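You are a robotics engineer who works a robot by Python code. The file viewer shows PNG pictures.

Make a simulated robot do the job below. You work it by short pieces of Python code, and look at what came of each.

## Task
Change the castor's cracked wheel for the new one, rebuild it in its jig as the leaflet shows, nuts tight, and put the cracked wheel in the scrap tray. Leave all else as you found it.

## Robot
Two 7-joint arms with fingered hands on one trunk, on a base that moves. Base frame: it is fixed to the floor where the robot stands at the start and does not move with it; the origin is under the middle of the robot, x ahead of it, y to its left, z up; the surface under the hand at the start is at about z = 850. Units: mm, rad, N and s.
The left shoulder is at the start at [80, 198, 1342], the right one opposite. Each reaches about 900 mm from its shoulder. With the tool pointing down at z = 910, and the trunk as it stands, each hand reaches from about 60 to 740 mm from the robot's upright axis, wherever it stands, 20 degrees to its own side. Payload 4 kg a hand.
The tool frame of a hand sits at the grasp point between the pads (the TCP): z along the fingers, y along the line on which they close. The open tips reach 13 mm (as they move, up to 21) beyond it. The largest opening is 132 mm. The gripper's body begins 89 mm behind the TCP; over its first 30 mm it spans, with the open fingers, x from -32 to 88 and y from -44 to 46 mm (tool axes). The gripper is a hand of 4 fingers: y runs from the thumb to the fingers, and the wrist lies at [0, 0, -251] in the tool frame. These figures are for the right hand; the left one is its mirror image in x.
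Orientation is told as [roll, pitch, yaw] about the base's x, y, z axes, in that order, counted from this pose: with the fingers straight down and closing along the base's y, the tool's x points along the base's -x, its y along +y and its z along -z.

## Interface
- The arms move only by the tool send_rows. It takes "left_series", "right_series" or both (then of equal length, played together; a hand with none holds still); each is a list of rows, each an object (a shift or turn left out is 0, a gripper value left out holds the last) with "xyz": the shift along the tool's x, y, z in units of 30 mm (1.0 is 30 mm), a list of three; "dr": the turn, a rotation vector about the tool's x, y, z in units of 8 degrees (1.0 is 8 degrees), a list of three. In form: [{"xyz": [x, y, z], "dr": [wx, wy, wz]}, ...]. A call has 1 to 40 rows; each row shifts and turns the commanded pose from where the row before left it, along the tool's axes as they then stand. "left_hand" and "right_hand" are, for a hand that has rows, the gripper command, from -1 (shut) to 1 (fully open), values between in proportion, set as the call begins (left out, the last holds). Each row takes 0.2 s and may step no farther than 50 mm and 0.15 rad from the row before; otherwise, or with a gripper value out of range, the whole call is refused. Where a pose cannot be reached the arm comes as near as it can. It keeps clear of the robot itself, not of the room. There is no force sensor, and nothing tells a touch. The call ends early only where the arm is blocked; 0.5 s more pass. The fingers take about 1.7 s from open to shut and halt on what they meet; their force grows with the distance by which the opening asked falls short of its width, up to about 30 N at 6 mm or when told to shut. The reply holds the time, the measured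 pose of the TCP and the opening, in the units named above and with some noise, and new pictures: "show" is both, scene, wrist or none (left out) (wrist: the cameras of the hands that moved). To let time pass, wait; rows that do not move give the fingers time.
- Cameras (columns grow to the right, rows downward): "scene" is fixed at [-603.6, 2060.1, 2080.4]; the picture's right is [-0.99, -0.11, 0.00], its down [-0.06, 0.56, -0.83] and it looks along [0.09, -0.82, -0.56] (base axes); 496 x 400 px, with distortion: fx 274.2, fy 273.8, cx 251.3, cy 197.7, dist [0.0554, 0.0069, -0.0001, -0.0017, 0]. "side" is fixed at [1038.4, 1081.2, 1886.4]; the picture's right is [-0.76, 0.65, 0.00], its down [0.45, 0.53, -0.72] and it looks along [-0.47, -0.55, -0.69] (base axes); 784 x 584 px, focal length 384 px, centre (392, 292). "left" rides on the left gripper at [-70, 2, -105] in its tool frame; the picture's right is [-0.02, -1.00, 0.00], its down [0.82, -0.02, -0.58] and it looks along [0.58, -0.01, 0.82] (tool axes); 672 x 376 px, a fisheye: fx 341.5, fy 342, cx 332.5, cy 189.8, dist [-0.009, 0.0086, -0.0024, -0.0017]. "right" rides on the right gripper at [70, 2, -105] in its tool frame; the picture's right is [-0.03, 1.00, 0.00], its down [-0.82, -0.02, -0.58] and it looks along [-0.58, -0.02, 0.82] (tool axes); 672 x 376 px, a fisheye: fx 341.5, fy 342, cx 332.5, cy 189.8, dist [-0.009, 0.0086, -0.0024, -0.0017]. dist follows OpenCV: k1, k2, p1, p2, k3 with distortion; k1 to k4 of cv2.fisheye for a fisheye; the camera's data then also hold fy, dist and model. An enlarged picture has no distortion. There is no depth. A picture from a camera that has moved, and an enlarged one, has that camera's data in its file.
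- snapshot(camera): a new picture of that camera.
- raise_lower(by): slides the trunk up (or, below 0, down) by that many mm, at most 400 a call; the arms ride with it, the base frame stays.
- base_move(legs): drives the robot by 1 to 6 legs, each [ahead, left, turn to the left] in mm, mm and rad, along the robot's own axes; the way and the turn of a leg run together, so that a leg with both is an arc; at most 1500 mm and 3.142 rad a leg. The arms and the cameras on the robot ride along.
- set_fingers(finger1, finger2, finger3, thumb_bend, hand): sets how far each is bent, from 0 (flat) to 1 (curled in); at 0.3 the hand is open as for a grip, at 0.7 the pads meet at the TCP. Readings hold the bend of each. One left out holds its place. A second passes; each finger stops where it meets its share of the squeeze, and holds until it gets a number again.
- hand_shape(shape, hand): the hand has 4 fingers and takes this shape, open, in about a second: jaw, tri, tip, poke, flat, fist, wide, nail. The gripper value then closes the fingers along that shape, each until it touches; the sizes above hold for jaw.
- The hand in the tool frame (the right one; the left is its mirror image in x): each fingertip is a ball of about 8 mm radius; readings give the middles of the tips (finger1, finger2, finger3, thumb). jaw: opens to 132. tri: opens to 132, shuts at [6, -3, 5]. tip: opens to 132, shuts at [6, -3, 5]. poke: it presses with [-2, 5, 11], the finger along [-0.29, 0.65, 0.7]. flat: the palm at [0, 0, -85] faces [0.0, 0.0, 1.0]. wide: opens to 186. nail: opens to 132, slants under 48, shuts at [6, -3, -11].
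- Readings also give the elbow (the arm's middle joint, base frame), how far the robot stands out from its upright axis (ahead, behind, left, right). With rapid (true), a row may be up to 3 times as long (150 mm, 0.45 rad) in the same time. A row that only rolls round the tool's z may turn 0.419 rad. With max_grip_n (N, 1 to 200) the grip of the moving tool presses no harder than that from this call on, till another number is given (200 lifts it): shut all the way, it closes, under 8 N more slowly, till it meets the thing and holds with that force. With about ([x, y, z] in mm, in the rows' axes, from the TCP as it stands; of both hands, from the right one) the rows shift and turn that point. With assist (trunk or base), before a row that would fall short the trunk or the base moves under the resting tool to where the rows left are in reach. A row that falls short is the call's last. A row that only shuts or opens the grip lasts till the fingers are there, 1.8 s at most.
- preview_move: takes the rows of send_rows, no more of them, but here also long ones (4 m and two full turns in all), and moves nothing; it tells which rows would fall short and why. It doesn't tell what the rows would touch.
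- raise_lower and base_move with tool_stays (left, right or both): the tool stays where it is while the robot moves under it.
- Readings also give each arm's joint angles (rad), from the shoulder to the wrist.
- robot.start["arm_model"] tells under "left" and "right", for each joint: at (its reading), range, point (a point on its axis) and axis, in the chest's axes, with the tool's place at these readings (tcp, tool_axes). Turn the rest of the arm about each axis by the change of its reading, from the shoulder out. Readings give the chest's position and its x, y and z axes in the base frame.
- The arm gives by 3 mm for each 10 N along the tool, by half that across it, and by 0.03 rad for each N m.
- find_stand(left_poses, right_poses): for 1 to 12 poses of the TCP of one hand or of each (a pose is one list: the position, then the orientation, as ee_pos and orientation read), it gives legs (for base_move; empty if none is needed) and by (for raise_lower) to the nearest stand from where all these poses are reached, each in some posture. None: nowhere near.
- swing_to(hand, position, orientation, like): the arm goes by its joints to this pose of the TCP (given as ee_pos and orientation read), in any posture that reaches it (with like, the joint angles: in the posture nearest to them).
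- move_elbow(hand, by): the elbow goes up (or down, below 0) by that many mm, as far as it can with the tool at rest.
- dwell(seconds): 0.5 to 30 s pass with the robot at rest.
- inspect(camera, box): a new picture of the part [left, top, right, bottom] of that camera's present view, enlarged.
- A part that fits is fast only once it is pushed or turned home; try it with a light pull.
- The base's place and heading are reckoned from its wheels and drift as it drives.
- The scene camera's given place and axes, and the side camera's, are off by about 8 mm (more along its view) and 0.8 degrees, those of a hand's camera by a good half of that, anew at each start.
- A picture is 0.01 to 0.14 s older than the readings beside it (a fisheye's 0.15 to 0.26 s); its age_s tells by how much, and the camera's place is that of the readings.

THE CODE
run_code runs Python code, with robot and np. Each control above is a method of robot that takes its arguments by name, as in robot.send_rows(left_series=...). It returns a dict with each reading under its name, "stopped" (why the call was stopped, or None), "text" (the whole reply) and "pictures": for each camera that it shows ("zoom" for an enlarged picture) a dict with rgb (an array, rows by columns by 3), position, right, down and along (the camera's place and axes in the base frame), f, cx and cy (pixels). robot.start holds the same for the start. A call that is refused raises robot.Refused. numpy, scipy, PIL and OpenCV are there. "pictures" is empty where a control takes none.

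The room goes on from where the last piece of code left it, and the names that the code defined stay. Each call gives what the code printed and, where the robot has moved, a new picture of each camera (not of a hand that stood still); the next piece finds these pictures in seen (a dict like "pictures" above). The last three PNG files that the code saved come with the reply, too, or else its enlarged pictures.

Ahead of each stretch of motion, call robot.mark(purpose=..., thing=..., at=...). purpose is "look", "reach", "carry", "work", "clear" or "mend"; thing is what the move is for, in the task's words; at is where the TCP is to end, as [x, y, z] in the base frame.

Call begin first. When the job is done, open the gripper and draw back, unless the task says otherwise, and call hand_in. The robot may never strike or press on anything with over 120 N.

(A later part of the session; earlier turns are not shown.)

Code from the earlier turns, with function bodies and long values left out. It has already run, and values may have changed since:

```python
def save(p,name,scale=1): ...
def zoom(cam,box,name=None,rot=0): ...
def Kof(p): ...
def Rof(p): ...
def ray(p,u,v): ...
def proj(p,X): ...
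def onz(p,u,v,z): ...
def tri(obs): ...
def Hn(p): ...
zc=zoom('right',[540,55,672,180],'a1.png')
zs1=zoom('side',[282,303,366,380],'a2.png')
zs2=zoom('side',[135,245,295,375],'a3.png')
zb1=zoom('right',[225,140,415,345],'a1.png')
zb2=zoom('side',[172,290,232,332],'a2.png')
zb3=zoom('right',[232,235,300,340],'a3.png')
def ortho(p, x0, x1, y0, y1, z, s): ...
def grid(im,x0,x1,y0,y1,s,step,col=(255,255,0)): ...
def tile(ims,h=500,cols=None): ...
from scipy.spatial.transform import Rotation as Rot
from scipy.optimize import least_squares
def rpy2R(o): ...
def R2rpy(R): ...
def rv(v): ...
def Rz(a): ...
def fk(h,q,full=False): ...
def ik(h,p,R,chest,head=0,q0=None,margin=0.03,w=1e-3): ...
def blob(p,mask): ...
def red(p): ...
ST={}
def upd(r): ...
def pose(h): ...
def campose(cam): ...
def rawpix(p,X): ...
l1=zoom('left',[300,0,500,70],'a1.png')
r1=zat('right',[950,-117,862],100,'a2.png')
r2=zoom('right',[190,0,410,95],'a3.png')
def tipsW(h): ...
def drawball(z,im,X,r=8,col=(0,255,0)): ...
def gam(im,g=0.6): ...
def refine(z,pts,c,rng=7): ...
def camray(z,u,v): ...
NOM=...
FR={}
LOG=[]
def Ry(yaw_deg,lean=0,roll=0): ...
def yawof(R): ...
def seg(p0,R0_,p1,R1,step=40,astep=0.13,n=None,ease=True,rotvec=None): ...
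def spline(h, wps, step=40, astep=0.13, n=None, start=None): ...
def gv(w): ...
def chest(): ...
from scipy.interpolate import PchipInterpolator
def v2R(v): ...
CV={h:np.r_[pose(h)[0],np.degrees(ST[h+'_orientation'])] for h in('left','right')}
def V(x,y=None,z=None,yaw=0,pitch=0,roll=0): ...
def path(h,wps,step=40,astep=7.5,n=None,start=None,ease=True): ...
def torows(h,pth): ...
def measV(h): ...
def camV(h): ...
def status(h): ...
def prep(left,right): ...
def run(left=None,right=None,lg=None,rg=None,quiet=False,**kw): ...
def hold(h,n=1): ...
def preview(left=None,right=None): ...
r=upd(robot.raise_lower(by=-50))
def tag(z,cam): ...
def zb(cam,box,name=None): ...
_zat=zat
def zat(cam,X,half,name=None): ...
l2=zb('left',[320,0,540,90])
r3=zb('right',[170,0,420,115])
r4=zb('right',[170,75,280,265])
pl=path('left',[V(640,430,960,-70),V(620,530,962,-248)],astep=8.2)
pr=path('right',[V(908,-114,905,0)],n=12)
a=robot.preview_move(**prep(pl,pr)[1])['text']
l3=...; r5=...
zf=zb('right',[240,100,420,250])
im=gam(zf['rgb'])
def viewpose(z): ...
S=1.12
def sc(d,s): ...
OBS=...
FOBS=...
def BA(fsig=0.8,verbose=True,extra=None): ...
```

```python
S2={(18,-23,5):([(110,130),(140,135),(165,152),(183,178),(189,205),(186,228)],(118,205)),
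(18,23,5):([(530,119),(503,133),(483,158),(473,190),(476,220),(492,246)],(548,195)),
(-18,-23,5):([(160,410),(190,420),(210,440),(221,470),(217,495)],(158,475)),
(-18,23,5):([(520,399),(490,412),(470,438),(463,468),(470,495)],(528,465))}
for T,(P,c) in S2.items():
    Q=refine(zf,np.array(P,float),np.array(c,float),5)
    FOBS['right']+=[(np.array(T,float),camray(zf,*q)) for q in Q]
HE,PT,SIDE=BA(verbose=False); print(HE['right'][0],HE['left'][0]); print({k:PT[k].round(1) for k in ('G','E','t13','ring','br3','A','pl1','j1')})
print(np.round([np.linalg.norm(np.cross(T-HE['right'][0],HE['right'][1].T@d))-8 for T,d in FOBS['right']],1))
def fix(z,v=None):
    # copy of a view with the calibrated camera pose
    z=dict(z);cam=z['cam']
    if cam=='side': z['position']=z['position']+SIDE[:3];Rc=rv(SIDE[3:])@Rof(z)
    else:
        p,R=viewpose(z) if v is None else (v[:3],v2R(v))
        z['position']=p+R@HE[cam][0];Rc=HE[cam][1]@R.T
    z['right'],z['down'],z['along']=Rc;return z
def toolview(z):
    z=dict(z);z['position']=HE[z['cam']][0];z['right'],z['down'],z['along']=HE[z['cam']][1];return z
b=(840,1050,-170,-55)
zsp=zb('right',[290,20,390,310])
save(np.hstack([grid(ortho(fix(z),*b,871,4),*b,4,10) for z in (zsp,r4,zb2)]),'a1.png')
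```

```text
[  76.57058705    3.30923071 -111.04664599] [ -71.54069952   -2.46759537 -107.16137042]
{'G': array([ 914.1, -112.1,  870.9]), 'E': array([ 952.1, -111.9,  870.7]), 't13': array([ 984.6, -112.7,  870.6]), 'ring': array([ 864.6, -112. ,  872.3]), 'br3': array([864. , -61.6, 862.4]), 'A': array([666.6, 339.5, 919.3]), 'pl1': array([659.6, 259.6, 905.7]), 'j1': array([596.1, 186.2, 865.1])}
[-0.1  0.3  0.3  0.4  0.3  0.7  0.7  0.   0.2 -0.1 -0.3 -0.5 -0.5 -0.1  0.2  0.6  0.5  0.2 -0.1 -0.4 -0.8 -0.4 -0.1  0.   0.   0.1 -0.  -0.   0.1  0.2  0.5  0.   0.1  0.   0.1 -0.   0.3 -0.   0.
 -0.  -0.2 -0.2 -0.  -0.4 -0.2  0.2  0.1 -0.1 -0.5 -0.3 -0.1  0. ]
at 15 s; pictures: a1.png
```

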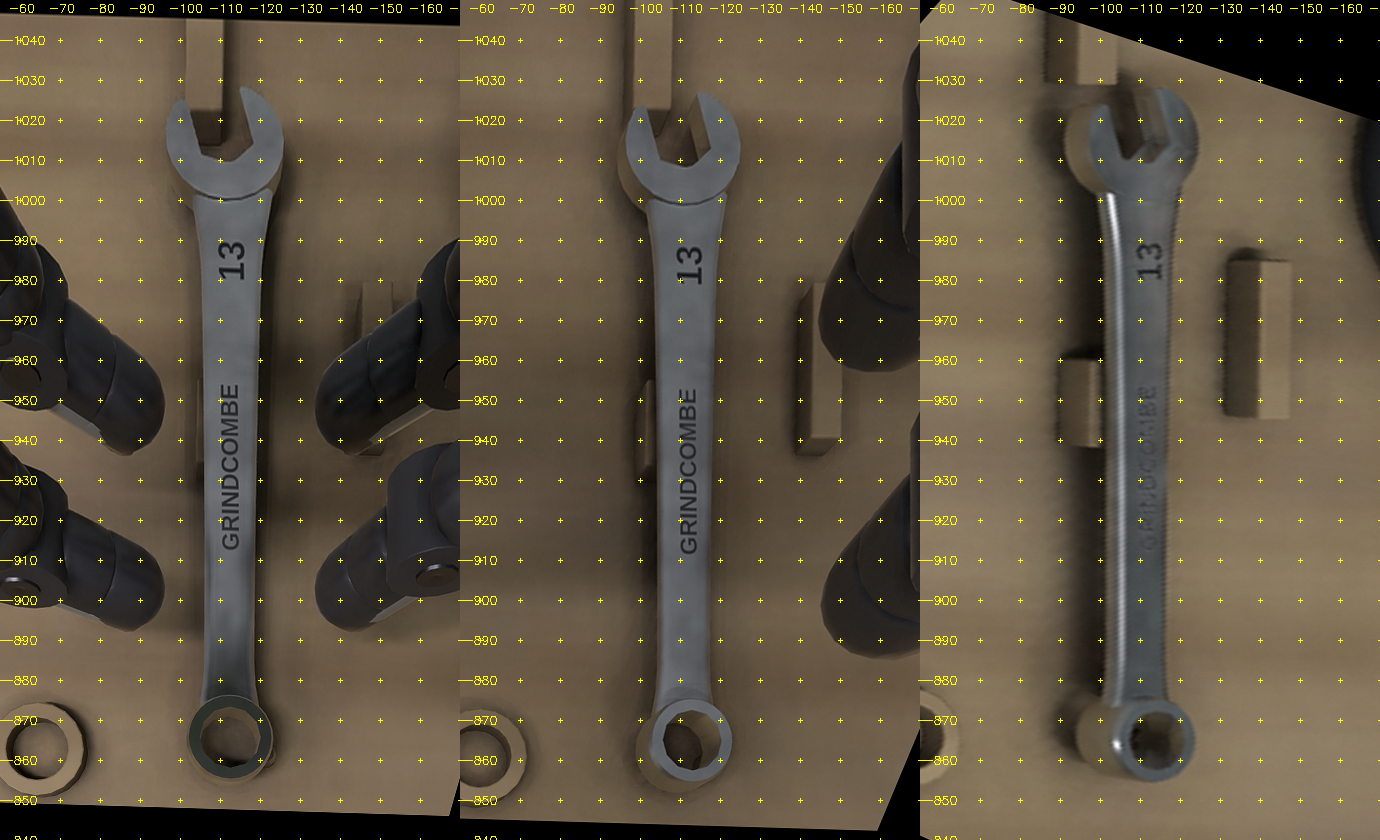

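```python
robot.mark(purpose='reach',thing='the spanner',at=[902,-112,874])
run(right=path('right',[V(902,-112.3,890,-0.2),V(902,-112.3,873.7,-0.2)],step=10))
r6=zb('right',[240,20,420,300],'a1.png')
s6=zat('side',[920,-112,870],70,'a2.png')
```

```text
16.7 r cmd [ 902.  -112.3  873.7    0.     0.    -0.2] err [-1.4   1.6   2.7  -0.11  0.06  0.03] camerr [ 0.48 -0.52  2.36  0.    0.12  0.02] w 28.9 q [-0.141, 0.909, 0.14, 0.611, 2.457, 2.039, 1.03] chestz 1293.1
at 17 s; pictures: scene, right, side, a1.png, a2.png
```

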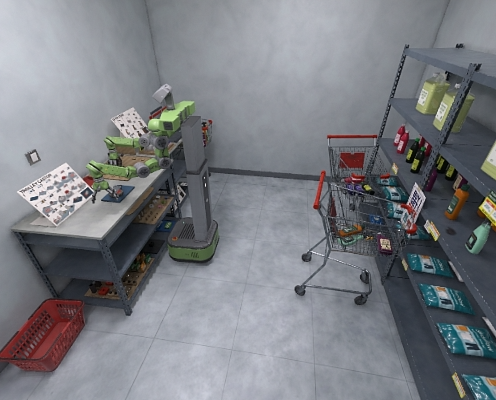

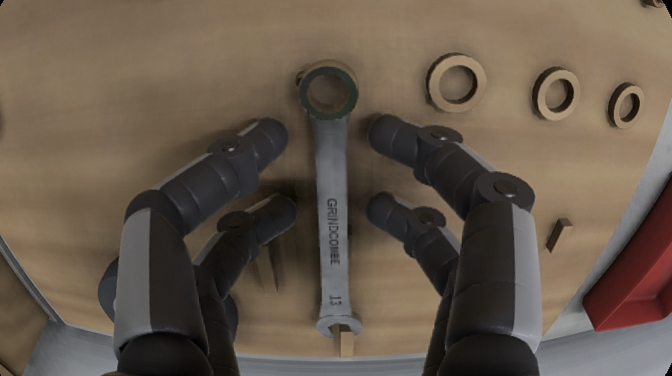

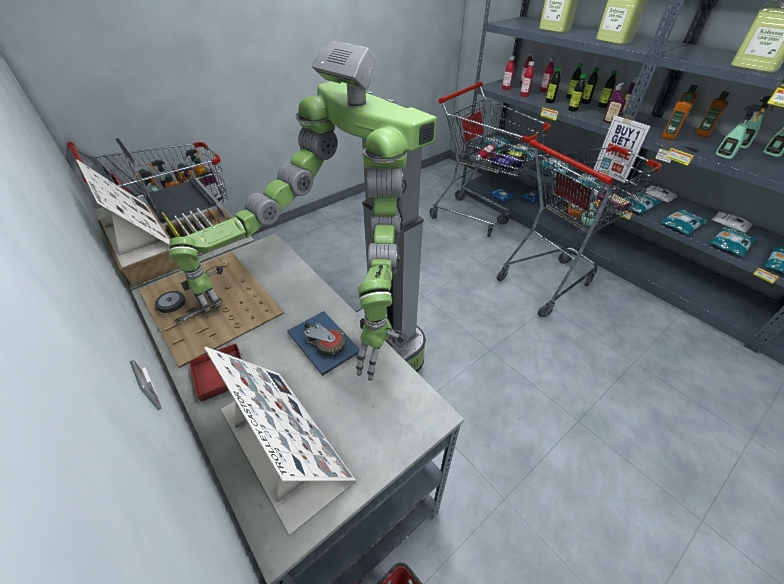

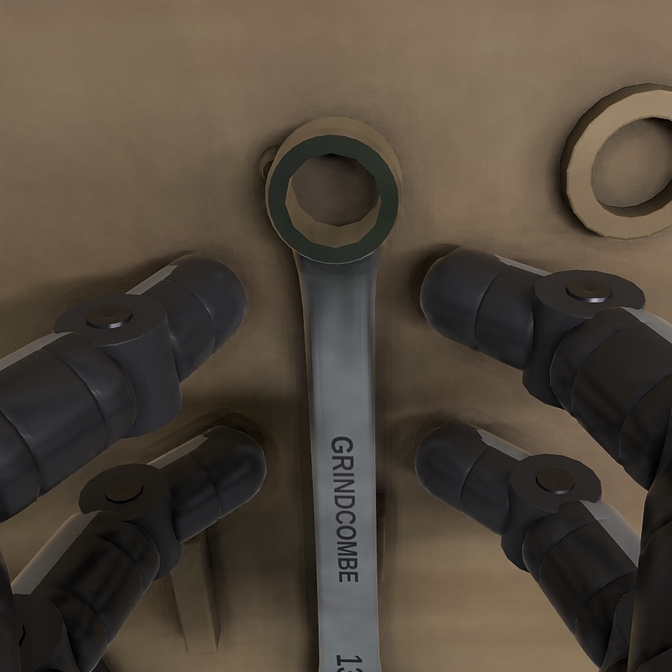

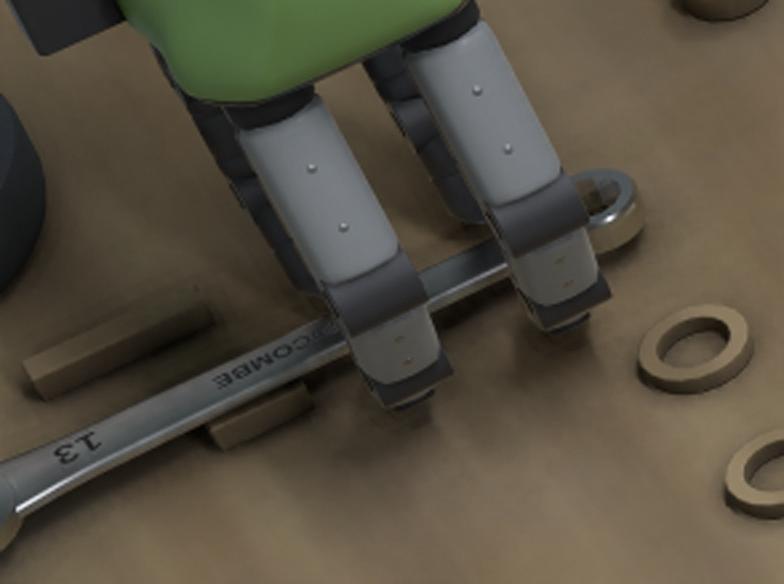

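```python
def pnp(obs,h,v0=None,asig=0.15,psig=3):
    # obs: [(view,{name or xyz:(u,v)})]; returns tool pose vector
    v0=np.r_[CV[h][:3],(measV(h)[3:]+camV(h)[3:])/2] if v0 is None else v0
    def f(v):
        R=v2R(v);c=v[:3]+R@HE[h][0];Rc=HE[h][1]@R.T;E=[]
        for z,d in obs:
            for k,uv in d.items():
                X=PT[k] if isinstance(k,str) else np.array(k)
                q=Rc@(X-c);L=np.linalg.norm(q);E+=list((q/L-camray(z,*uv))*L/0.15)
        return np.r_[E,(v-v0)[:3]/psig,(v-v0)[3:]/asig]
    s=least_squares(f,v0);print('pnp',s.x.round(2),'d',(s.x-CV[h]).round(2),'res',np.abs(s.fun[:-6]).max().round(1)*.15);return s.x
r7=zb('right',[300,200,380,345],'a1.png')
r8=zb('right',[410,40,660,140],'a2.png')
v=pnp([(r6,dict(ring=(334,198),G=(342,444),E=(348,577)))],'right')
```

```text
pnp [ 901.31 -112.82  875.2    -0.05    0.08   -0.1 ] d [-0.69 -0.52  1.5  -0.05  0.08  0.1 ] res 0.075
at 17 s; pictures: a1.png, a2.png
```

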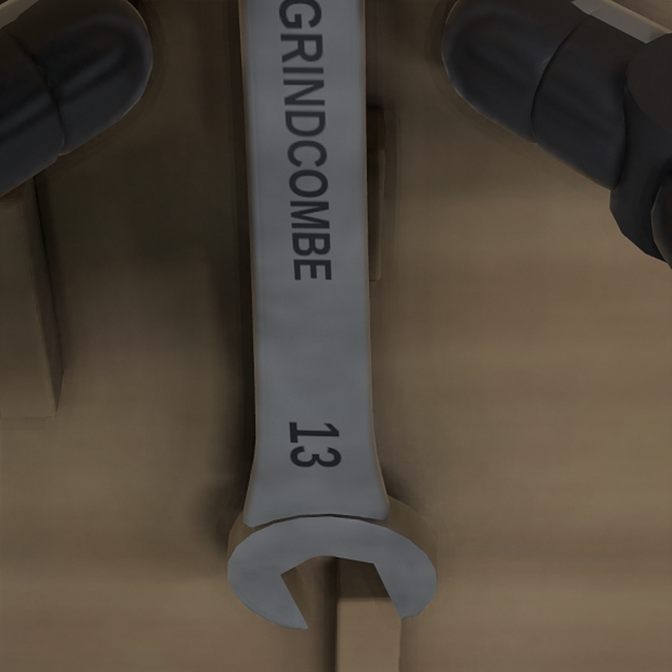

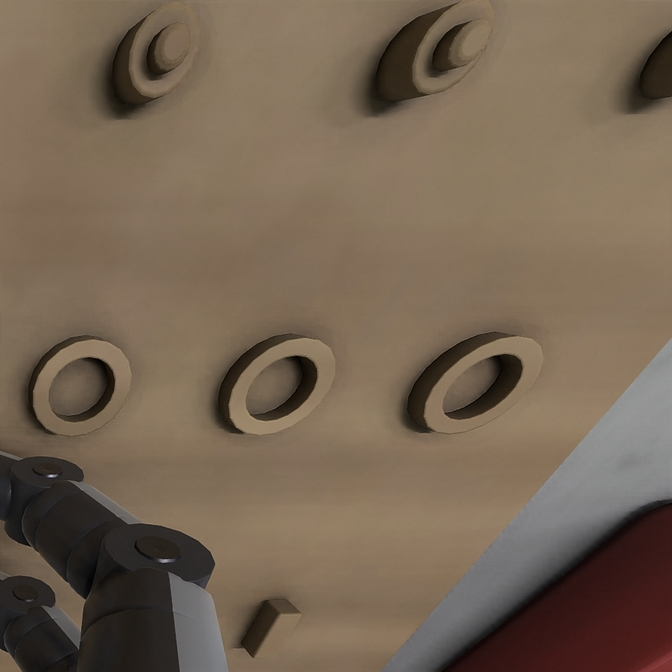

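```python
OBS+=[(r6,'r4',dict(ring=(334,198),G=(342,444),E=(348,577))),(r7,'r4',dict(t13=(314,445),tipA=(305,629),tipB=(404,618))),
(r8,'r4',dict(br3=(82,387),br2=(282,386),br1=(484,385),p7=(174,45),p6=(469,42)))]
HE,PT,SIDE=BA(verbose=False); print(HE['right'][0]); print({k:PT[k].round(1) for k in ('G','E','t13','ring','br3','A','pl1','j1','tipA','tipB')})
pnp([(z,d) for z,s,d in OBS if s=='r4'],'right')
run(right=path('right',[V(902.3,-112,872.4,-0.2)]),rg=gv(20))
run(right=hold('right'),rg=-1)
print(ST['right_fingertips'],ST['right_bend'])
SPAN_PICK=CV['right'].copy()
g1=zb('right',[240,20,420,300]); g2=zb('right',[300,200,380,345])
save(tile([g1,g2],672),'a1.png')
```

```text
[  76.69458736    3.17357177 -110.89790774]
{'G': array([ 914.1, -111.7,  871.2]), 'E': array([ 952. , -111.5,  871.1]), 't13': array([ 984.4, -112. ,  871.1]), 'ring': array([ 864.7, -111.5,  872.7]), 'br3': array([863.9, -61.2, 862.9]), 'A': array([666.7, 339.4, 919.5]), 'pl1': array([659.8, 259.5, 906. ]), 'j1': array([596.4, 186.2, 865.4]), 'tipA': array([1027.9, -114.4,  870.9]), 'tipB': array([1024. ,  -99.3,  871.5])}
pnp [ 901.7  -112.48  875.05   -0.04    0.15   -0.02] d [-0.3  -0.18  1.35 -0.04  0.15  0.18] res 0.525
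17.3 r cmd [ 902.3 -112.   872.4    0.     0.    -0.2] err [-0.2   0.8   1.3  -0.11  0.06  0.03] camerr [-1.03 -0.44  1.95 -0.11  0.13  0.09] w 19.5 q [-0.141, 0.916, 0.133, 0.606, 2.463, 2.03, 1.035] chestz 1293.1
18.5 r cmd [ 902.3 -112.   872.4    0.     0.    -0.2] err [-0.1   0.5   0.8  -0.11  0.17  0.14] camerr [-0.99 -0.64  1.42 -0.13  0.15  0.11] w 15.1 q [-0.141, 0.916, 0.131, 0.604, 2.463, 2.03, 1.035] chestz 1293.1
[[18.0, 10.8, 3.9], [-18.3, 11.4, 3.2], [-17.4, -11.0, 3.4], [18.1, -11.1, 2.9]] [0.7, 0.69, 0.69, 0.66]
at 18 s; pictures: scene, right, side, a1.png
```

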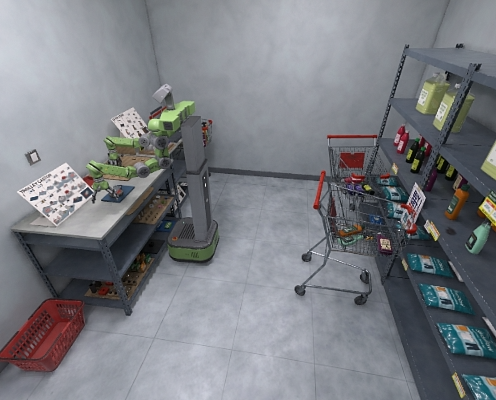

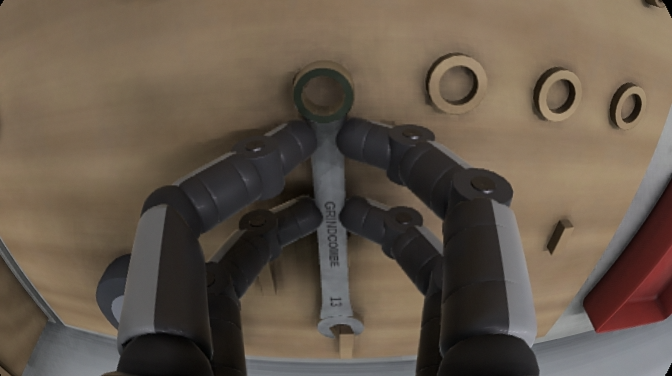

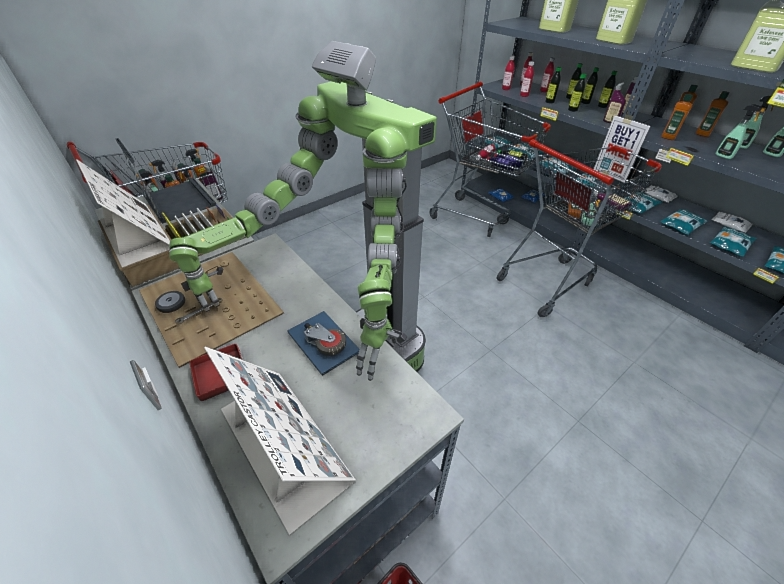

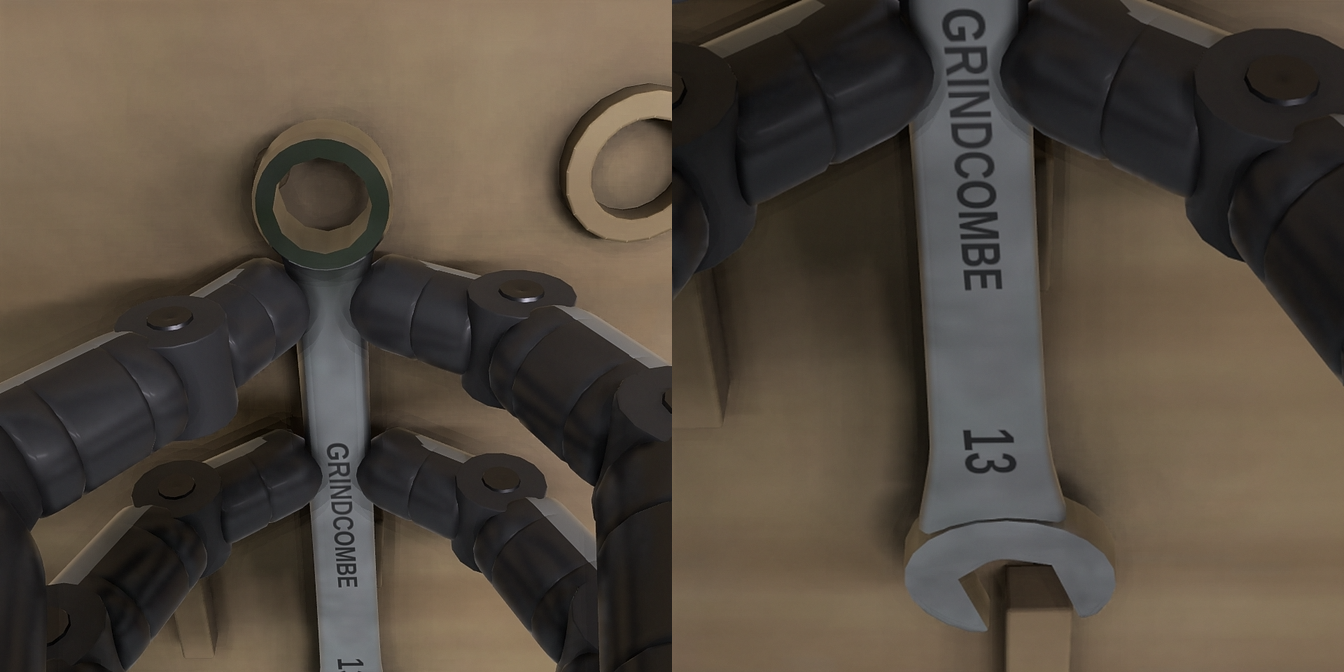

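```python
s7=zat('side',[905,-112,872],50); g3=zb('right',[290,105,370,240])
im=gam(g3['rgb']); z=toolview(g3)
for T in ST['right_fingertips']: drawball(z,im,np.array(T))
save(tile([im,gam(s7['rgb'])],672),'a1.png')
pnp([(g1,dict(ring=(322,204),G=(338,451),E=(347,583))),(g2,dict(t13=(317,451),tipA=(313,631),tipB=(413,616)))],'right',asig=2)
```

```text
pnp [ 901.73 -111.4   872.64    0.8    -0.82   -1.08] d [-0.57  0.6   0.24  0.8  -0.82 -0.88] res 0.39
at 18 s; pictures: a1.png
```

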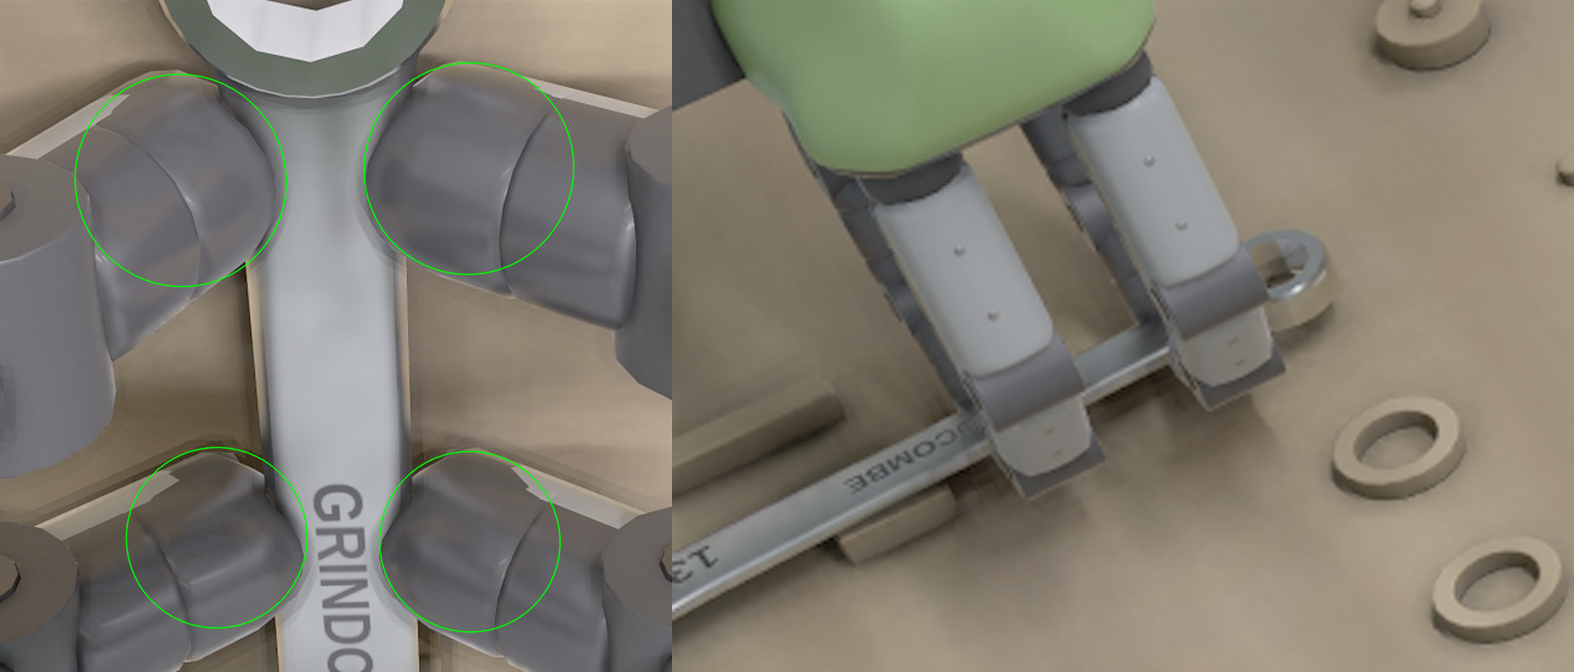

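```python
robot.mark(purpose='carry',thing='the spanner',at=[902,-112,915])
run(right=path('right',[V(902.3,-112,915,-0.2)],step=10))
print(ST['right_fingertips'],ST['right_bend'])
g1b=zb('right',[240,20,420,300]); g2b=zb('right',[300,200,380,345])
save(tile([g1b,g2b],672),'a1.png')
s8=zat('side',[945,-112,905],90,'a2.png')
```

```text
20.2 r cmd [ 902.3 -112.   915.     0.     0.    -0.2] err [-3.5   0.5   3.4  -0.11  0.17  0.14] camerr [-0.61  0.31  2.4  -0.07  0.17  0.06] w 15.1 q [-0.141, 0.878, 0.251, 0.637, 2.361, 2.204, 0.934] chestz 1293.1
[[18.0, 10.8, 3.9], [-18.3, 11.4, 3.2], [-17.4, -11.0, 3.4], [18.1, -11.1, 2.9]] [0.7, 0.69, 0.69, 0.66]
at 20 s; pictures: scene, right, side, a1.png, a2.png
```

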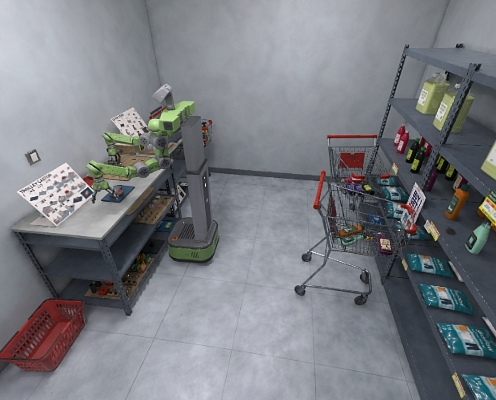

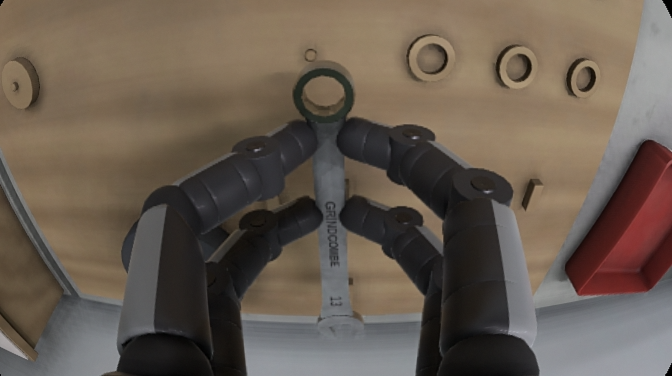

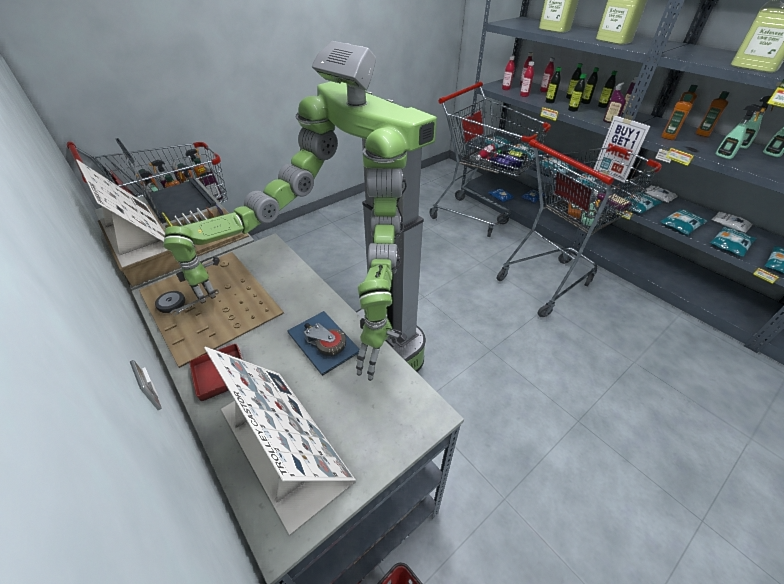

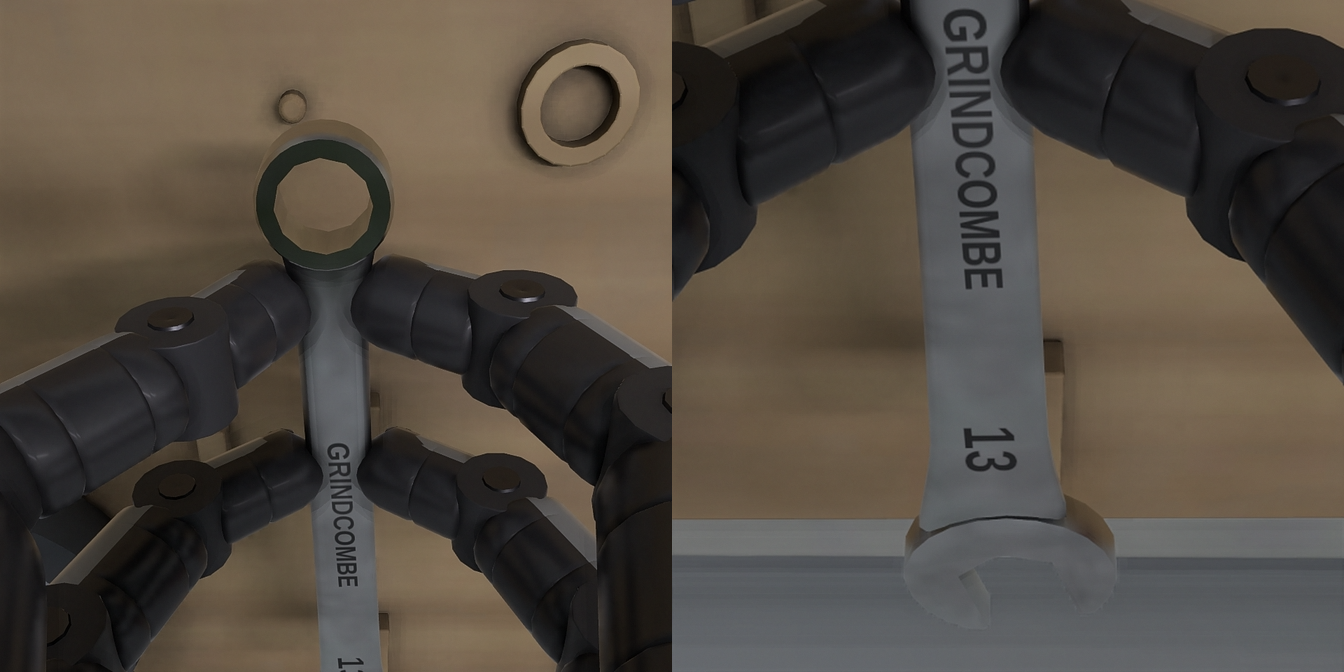

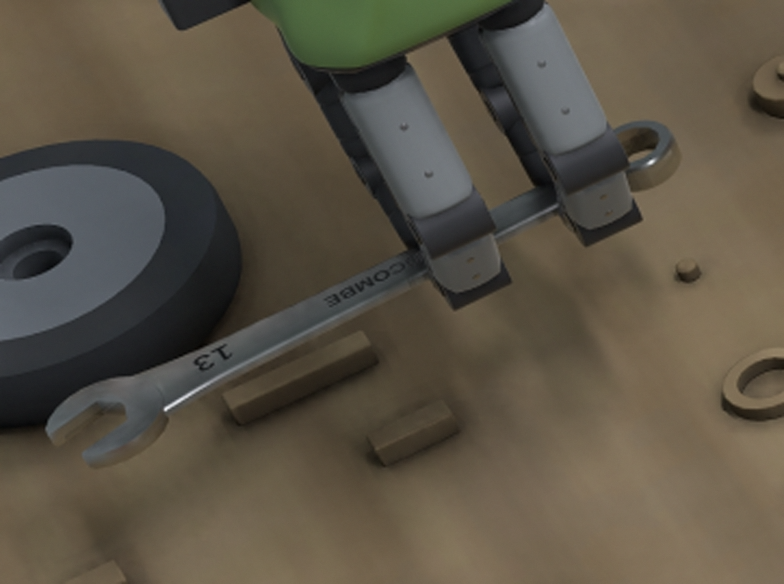

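```python
print(CV)
b=(995,1035,-132,-92)
ims=[grid(ortho(fix(z),*b,871.6,11),*b,11,5) for z in (r7,r4,zb2)]
save(np.hstack(ims),'a1.png')
for k,o in {'cA':[(r7,281,574)],'cB':[(r7,373,563)],'tA':[(r7,305,629)],'tB':[(r7,404,618)]}.items():
    print(k,onz(fix(o[0][0],np.array([901.7,-112.48,875.05,-0.04,0.15,-0.02])),*o[0][1:],871.3).round(2))
```

```text
{'left': array([ 620.,  530.,  962.,    0.,    0., -248.]), 'right': array([ 902.3, -112. ,  915. ,    0. ,    0. ,   -0.2])}
cA [1013.03 -117.07  871.3 ]
cB [1010.68 -104.25  871.3 ]
tA [1027.19 -114.08  871.3 ]
tB [1024.66  -99.77  871.3 ]
at 20 s; pictures: a1.png
```

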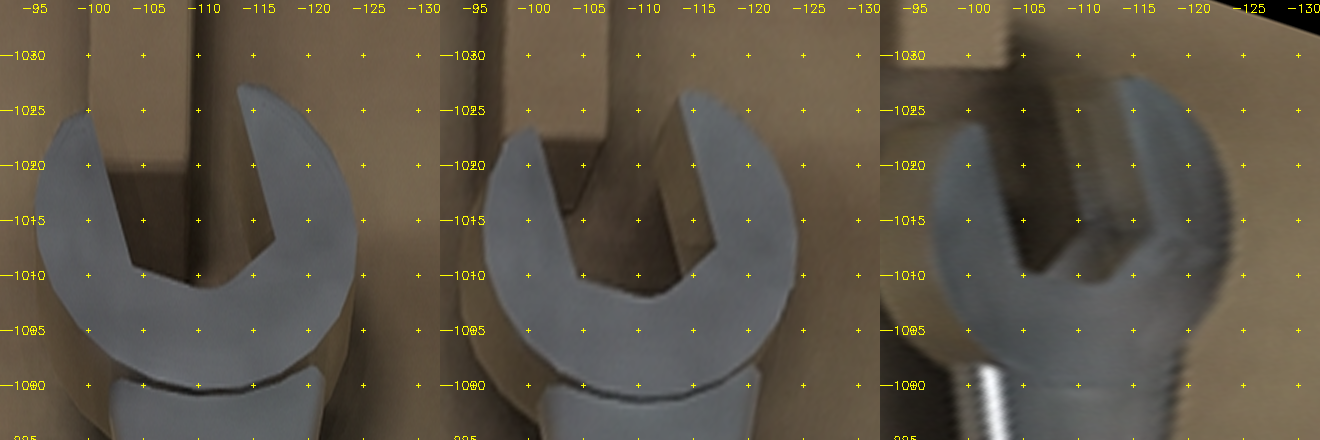

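```python
vs=pnp([(g1b,dict(ring=(323,204),G=(339,451),E=(348,583))),(g2b,dict(t13=(318,449),tipA=(314,628),tipB=(413,614)))],'right',v0=np.array([902,-112,873.5,0,0,-.5]),asig=1)
def totool(X,v): return v2R(v).T@(np.asarray(X,float)-v[:3])
def toworld(X,v): return v[:3]+v2R(v)@np.asarray(X,float)
SP={k:totool(PT[k],vs) for k in('ring','G','E','t13','tipA','tipB')}
SEAT=totool([1015.8,-109.6,868.2],vs); JD=v2R(vs).T@np.array([np.cos(np.radians(14.6)),np.sin(np.radians(14.6)),0])
print('seat',SEAT.round(2),'jd',JD.round(3),np.degrees(np.arctan2(JD[1],-JD[0])))
zz=toolview(g2b)
for k,uv,uv2 in (('tipA',(48,430),(314,628)),('tipB',(87,461),(413,614)),('t13',(213,358),(318,449))):
    X,e=tri([(fix(s8),*uv),(fix(g2b),*uv2)]); p,R=viewpose(g2b); print(k,(R.T@(X-p)).round(1),SP[k].round(1),np.round(e,1))
ZPL=906.0
def span_pose(nut,jawdir,back=0,dz=0,lat=0,pitch=0):
    # TCP pose that puts the jaw's seat 'back' mm short of the nut's axis, jaw pointing along jawdir (deg)
    yaw=jawdir-np.degrees(np.arctan2(JD[1],-JD[0])); v=V(0,0,0,yaw,pitch); a=np.radians(jawdir)
    c=np.r_[nut[:2],ZPL+5.6+dz]-back*np.array([np.cos(a),np.sin(a),0])+lat*np.array([-np.sin(a),np.cos(a),0])
    v[:3]=c-v2R(v)@SEAT; return v
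NB=PT['B'];print(span_pose(NB,58.3,24).round(1))
pr=path('right',[V(800,-70,945,10),V(640,120,945,38),span_pose(NB,58.3,26,dz=8)],step=45)
preview(right=pr)
```

```text
pnp [ 901.84 -111.58  872.42    0.25   -1.09   -1.03] d [ -0.46   0.42 -42.58   0.25  -1.09  -0.83] res 0.46499999999999997
seat [-113.8     4.      6.41] jd [-0.963  0.269  0.02 ] 15.627658860602176
tipA [-125.6   -0.6    3. ] [-126.    -0.5    3.9] [0.6 0.6]
tipB [-122.    14.5    4.2] [-121.9   14.5    3.3] [0.8 0.8]
t13 [-82.7   1.    2.9] [-82.5   1.    2.9] [0.2 0.2]
[579.3 169.5 918.    0.    0.   42.7]
every row is in reach
right fingertips at the last pose, as now bent (base frame): [[556.0, 163.0, 925.0], [582.0, 188.0, 925.0], [597.0, 171.0, 925.0], [570.0, 147.0, 925.0]]
at 20 s; pictures: scene, side
```

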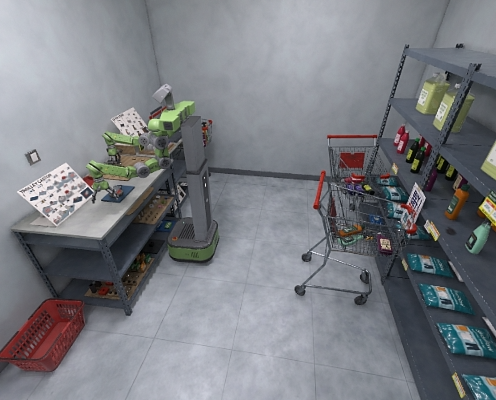

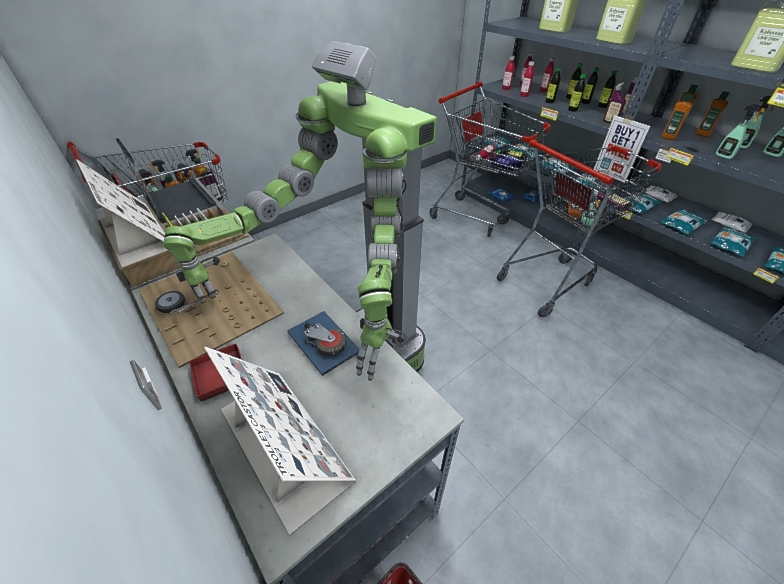

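```python
tv=span_pose(NB,58.3,26,dz=0)
robot.mark(purpose='carry',thing='the spanner to the first nut',at=tv[:3].round().tolist())
pr=path('right',[V(800,-70,945,10),V(610,125,940,38),tv],step=45)
run(right=pr)
r9=zat('right',[680,275,912],45,'a1.png'); l4=zat('left',[675,262,912],32,'a2.png'); s9=zat('side',[670,262,912],45,'a3.png')
```

```text
23.0 r cmd [578.3 167.8 918.    0.    0.   42.7] err [-4.08 -3.07  2.09 -0.11 -0.34  0.01] camerr [-3.66 -2.8   2.06 -0.08 -0.3   0.13] w 13.6 q [-0.925, 0.014, 0.976, 1.061, 1.902, 2.798, 0.51] chestz 1291.9
at 23 s; pictures: scene, right, side, a1.png, a2.png, a3.png
```

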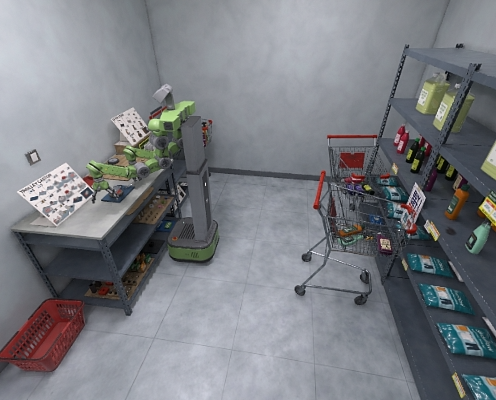

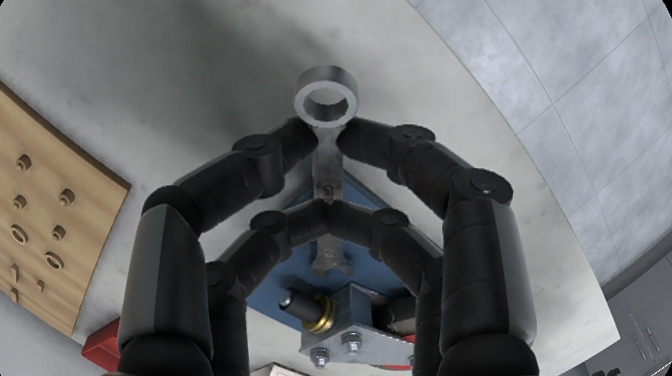

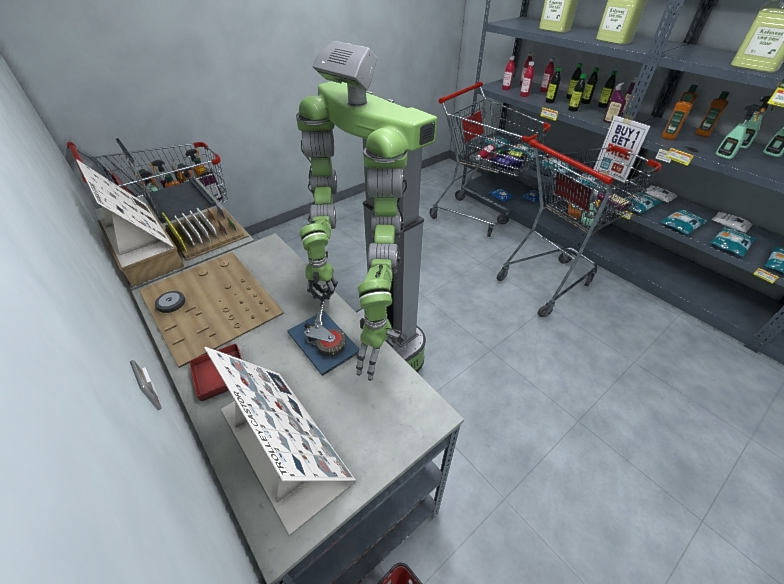

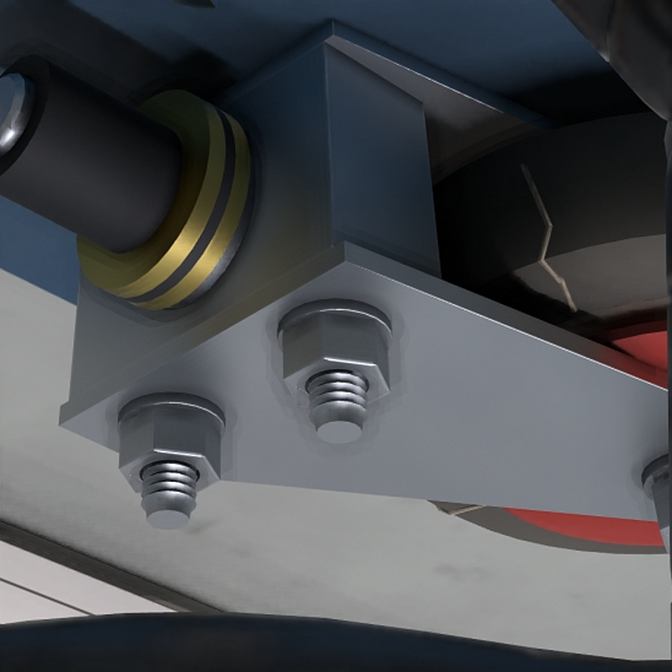

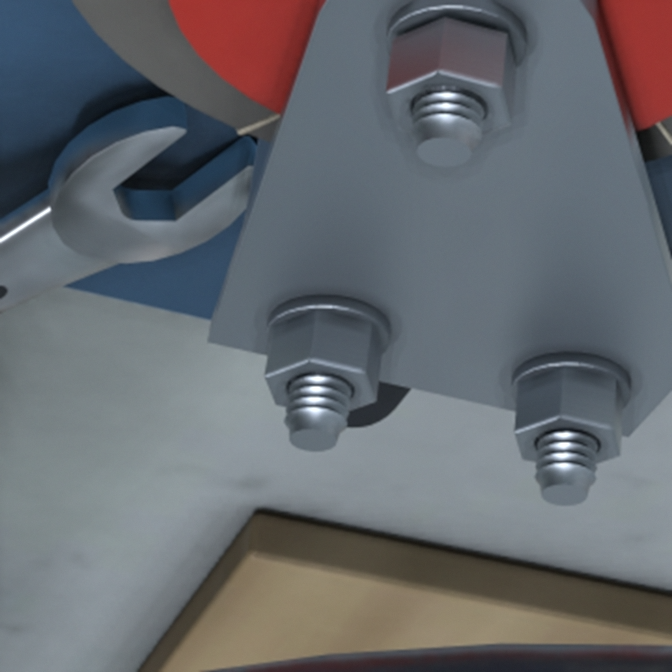

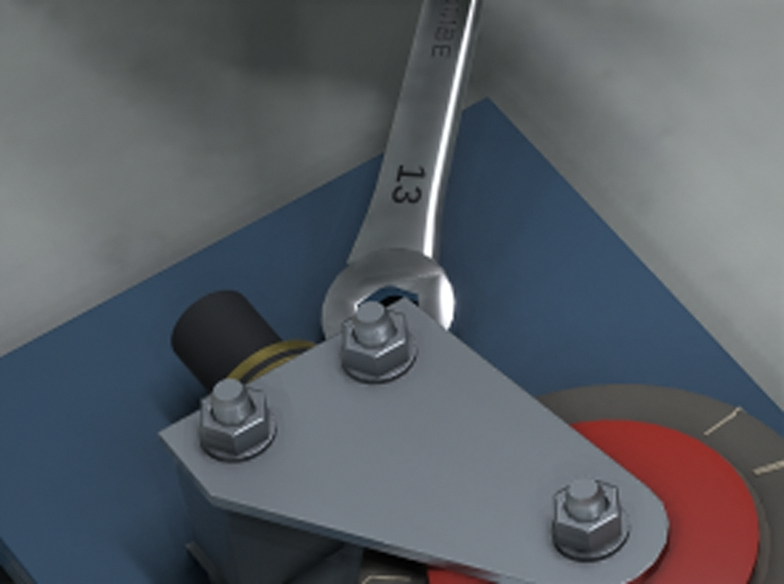

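```python
print(ST['right_fingertips'],ST['right_bend'])
h1=zb('right',[260,50,400,290],'a1.png'); h2=zat('side',[610,200,900],90,'a2.png'); h3=zat('left',[605,195,895],75,'a3.png')
```

```text
[[18.0, 10.8, 3.9], [-18.4, 4.6, 0.1], [-17.9, -5.4, 0.8], [19.1, -11.3, 3.1]] [0.7, 0.73, 0.72, 0.66]
at 23 s; pictures: a1.png, a2.png, a3.png
```

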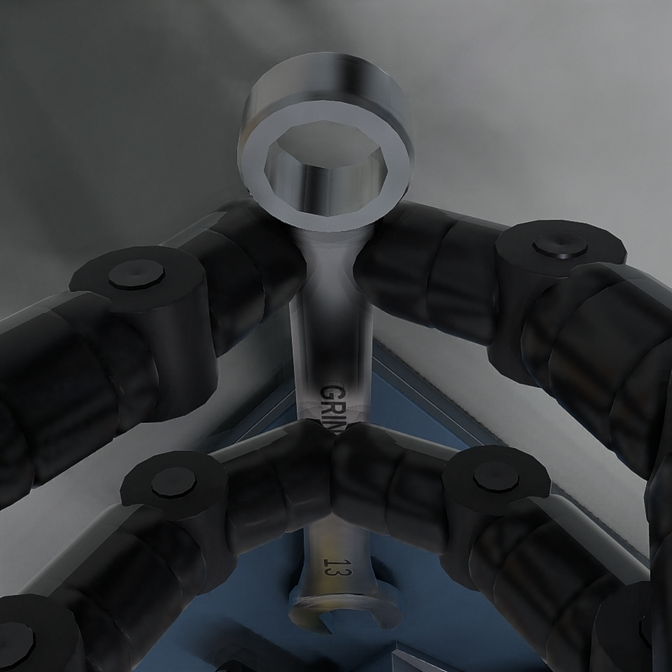

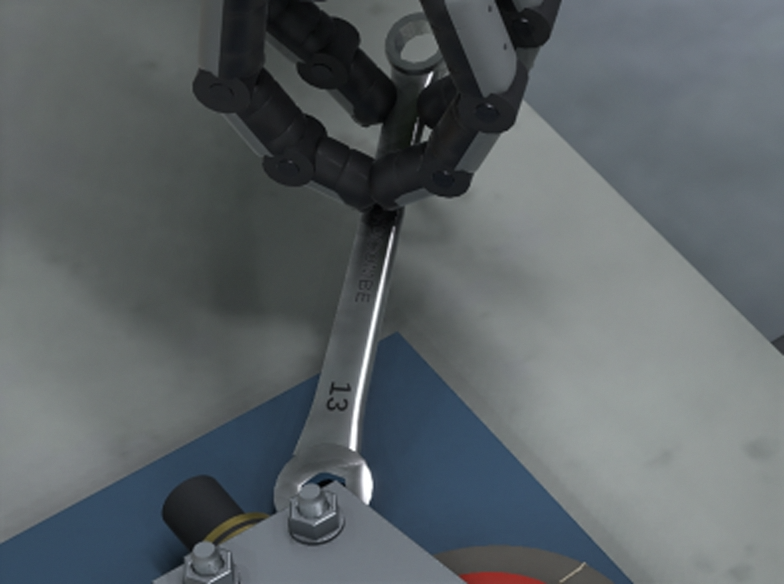

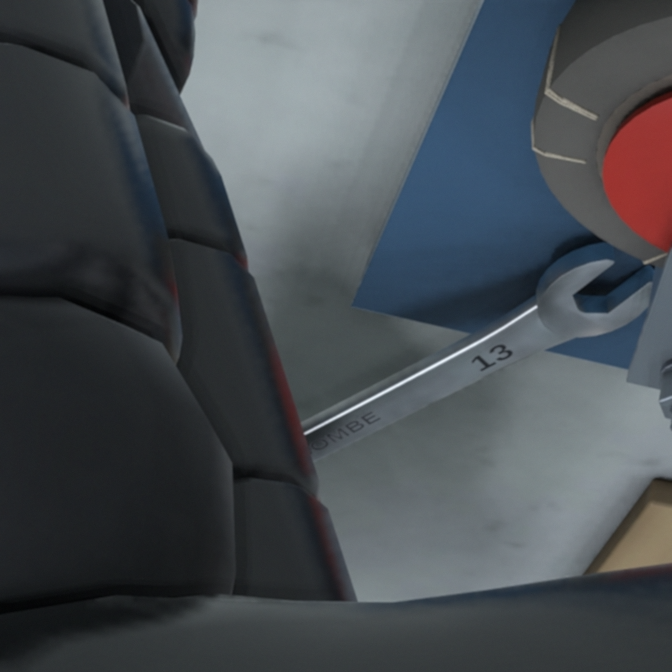

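```python
OBS+=[(r9,'r5',dict(B=(340,431),C=(168,519),pl1=(346,261),pl2=(60,424))),(l4,'l3',dict(A=(443,151),B=(314,439),C=(565,494),pl1=(209,342))),
(s9,'side',dict(A=(581,487),B=(371,311),C=(228,389),pl1=(404,298),pl2=(160,433),j1=(488,98))),(h3,'l3',dict(j1=(353,305)))]
HE,PT,SIDE=BA(verbose=False); print(HE['right'][0],HE['left'][0]); print({k:PT[k].round(1) for k in ('A','B','C','pl1','pl2','j1','G','ring')})
vr=pnp([(r9,OBS[-4][2])],'right')
Q={}
for k,o in {'t13':[(fix(h2),338,396),(fix(h3),492,357),(fix(h1,vr),337,568)],'E':[(fix(h2),362,298),(fix(h3),372,418)],'ring':[(fix(h2),415,42),(fix(h1,vr),328,166)],'tipB':[(fix(l4),186,130),(fix(h1,vr),388,628)]}.items():
    X,e=tri(o);Q[k]=X;print(k,X.round(1),totool(X,vr).round(1),np.round(e,1))
print(np.linalg.norm(Q['t13']-Q['ring']),np.linalg.norm(PT['t13']-PT['ring']))
h4=zat('left',[632,218,880],30); h5=zat('side',[562,155,915],35)
save(tile([gam(h4['rgb']),gam(h5['rgb'])],672),'a1.png')
```

```text
[  76.73983727    3.04811398 -111.09639491] [ -72.0851283    -2.574443   -107.20665795]
{'A': array([666.5, 339.5, 920.1]), 'B': array([672.9, 270.5, 920.4]), 'C': array([706.7, 269.1, 920.4]), 'pl1': array([659.6, 260. , 906.5]), 'pl2': array([718.9, 257.9, 906.3]), 'j1': array([596.1, 186.7, 865.9]), 'G': array([ 913.9, -111.7,  871.1]), 'ring': array([ 864.5, -111.5,  872.6])}
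pnp [576.33 166.21 918.65  -0.11  -0.33  42.73] d [-1.95 -1.56  0.64 -0.11 -0.33  0.05] res 0.06
t13 [633.3 215.2 886. ] [-74.9  -2.5  33.1] [0.6 0.6 0.2]
E [610.1 194.7 896.4] [-44.1  -1.9  22.5] [0.5 0.5]
ring [549.5 140.9 927.4] [36.8 -0.4 -9. ] [0.7 0.7]
tipB [652.9 249.7 873. ] [-112.7    9.5   46.3] [0.7 0.7]
119.37805308072754 119.73224547896442
at 23 s; pictures: a1.png
```

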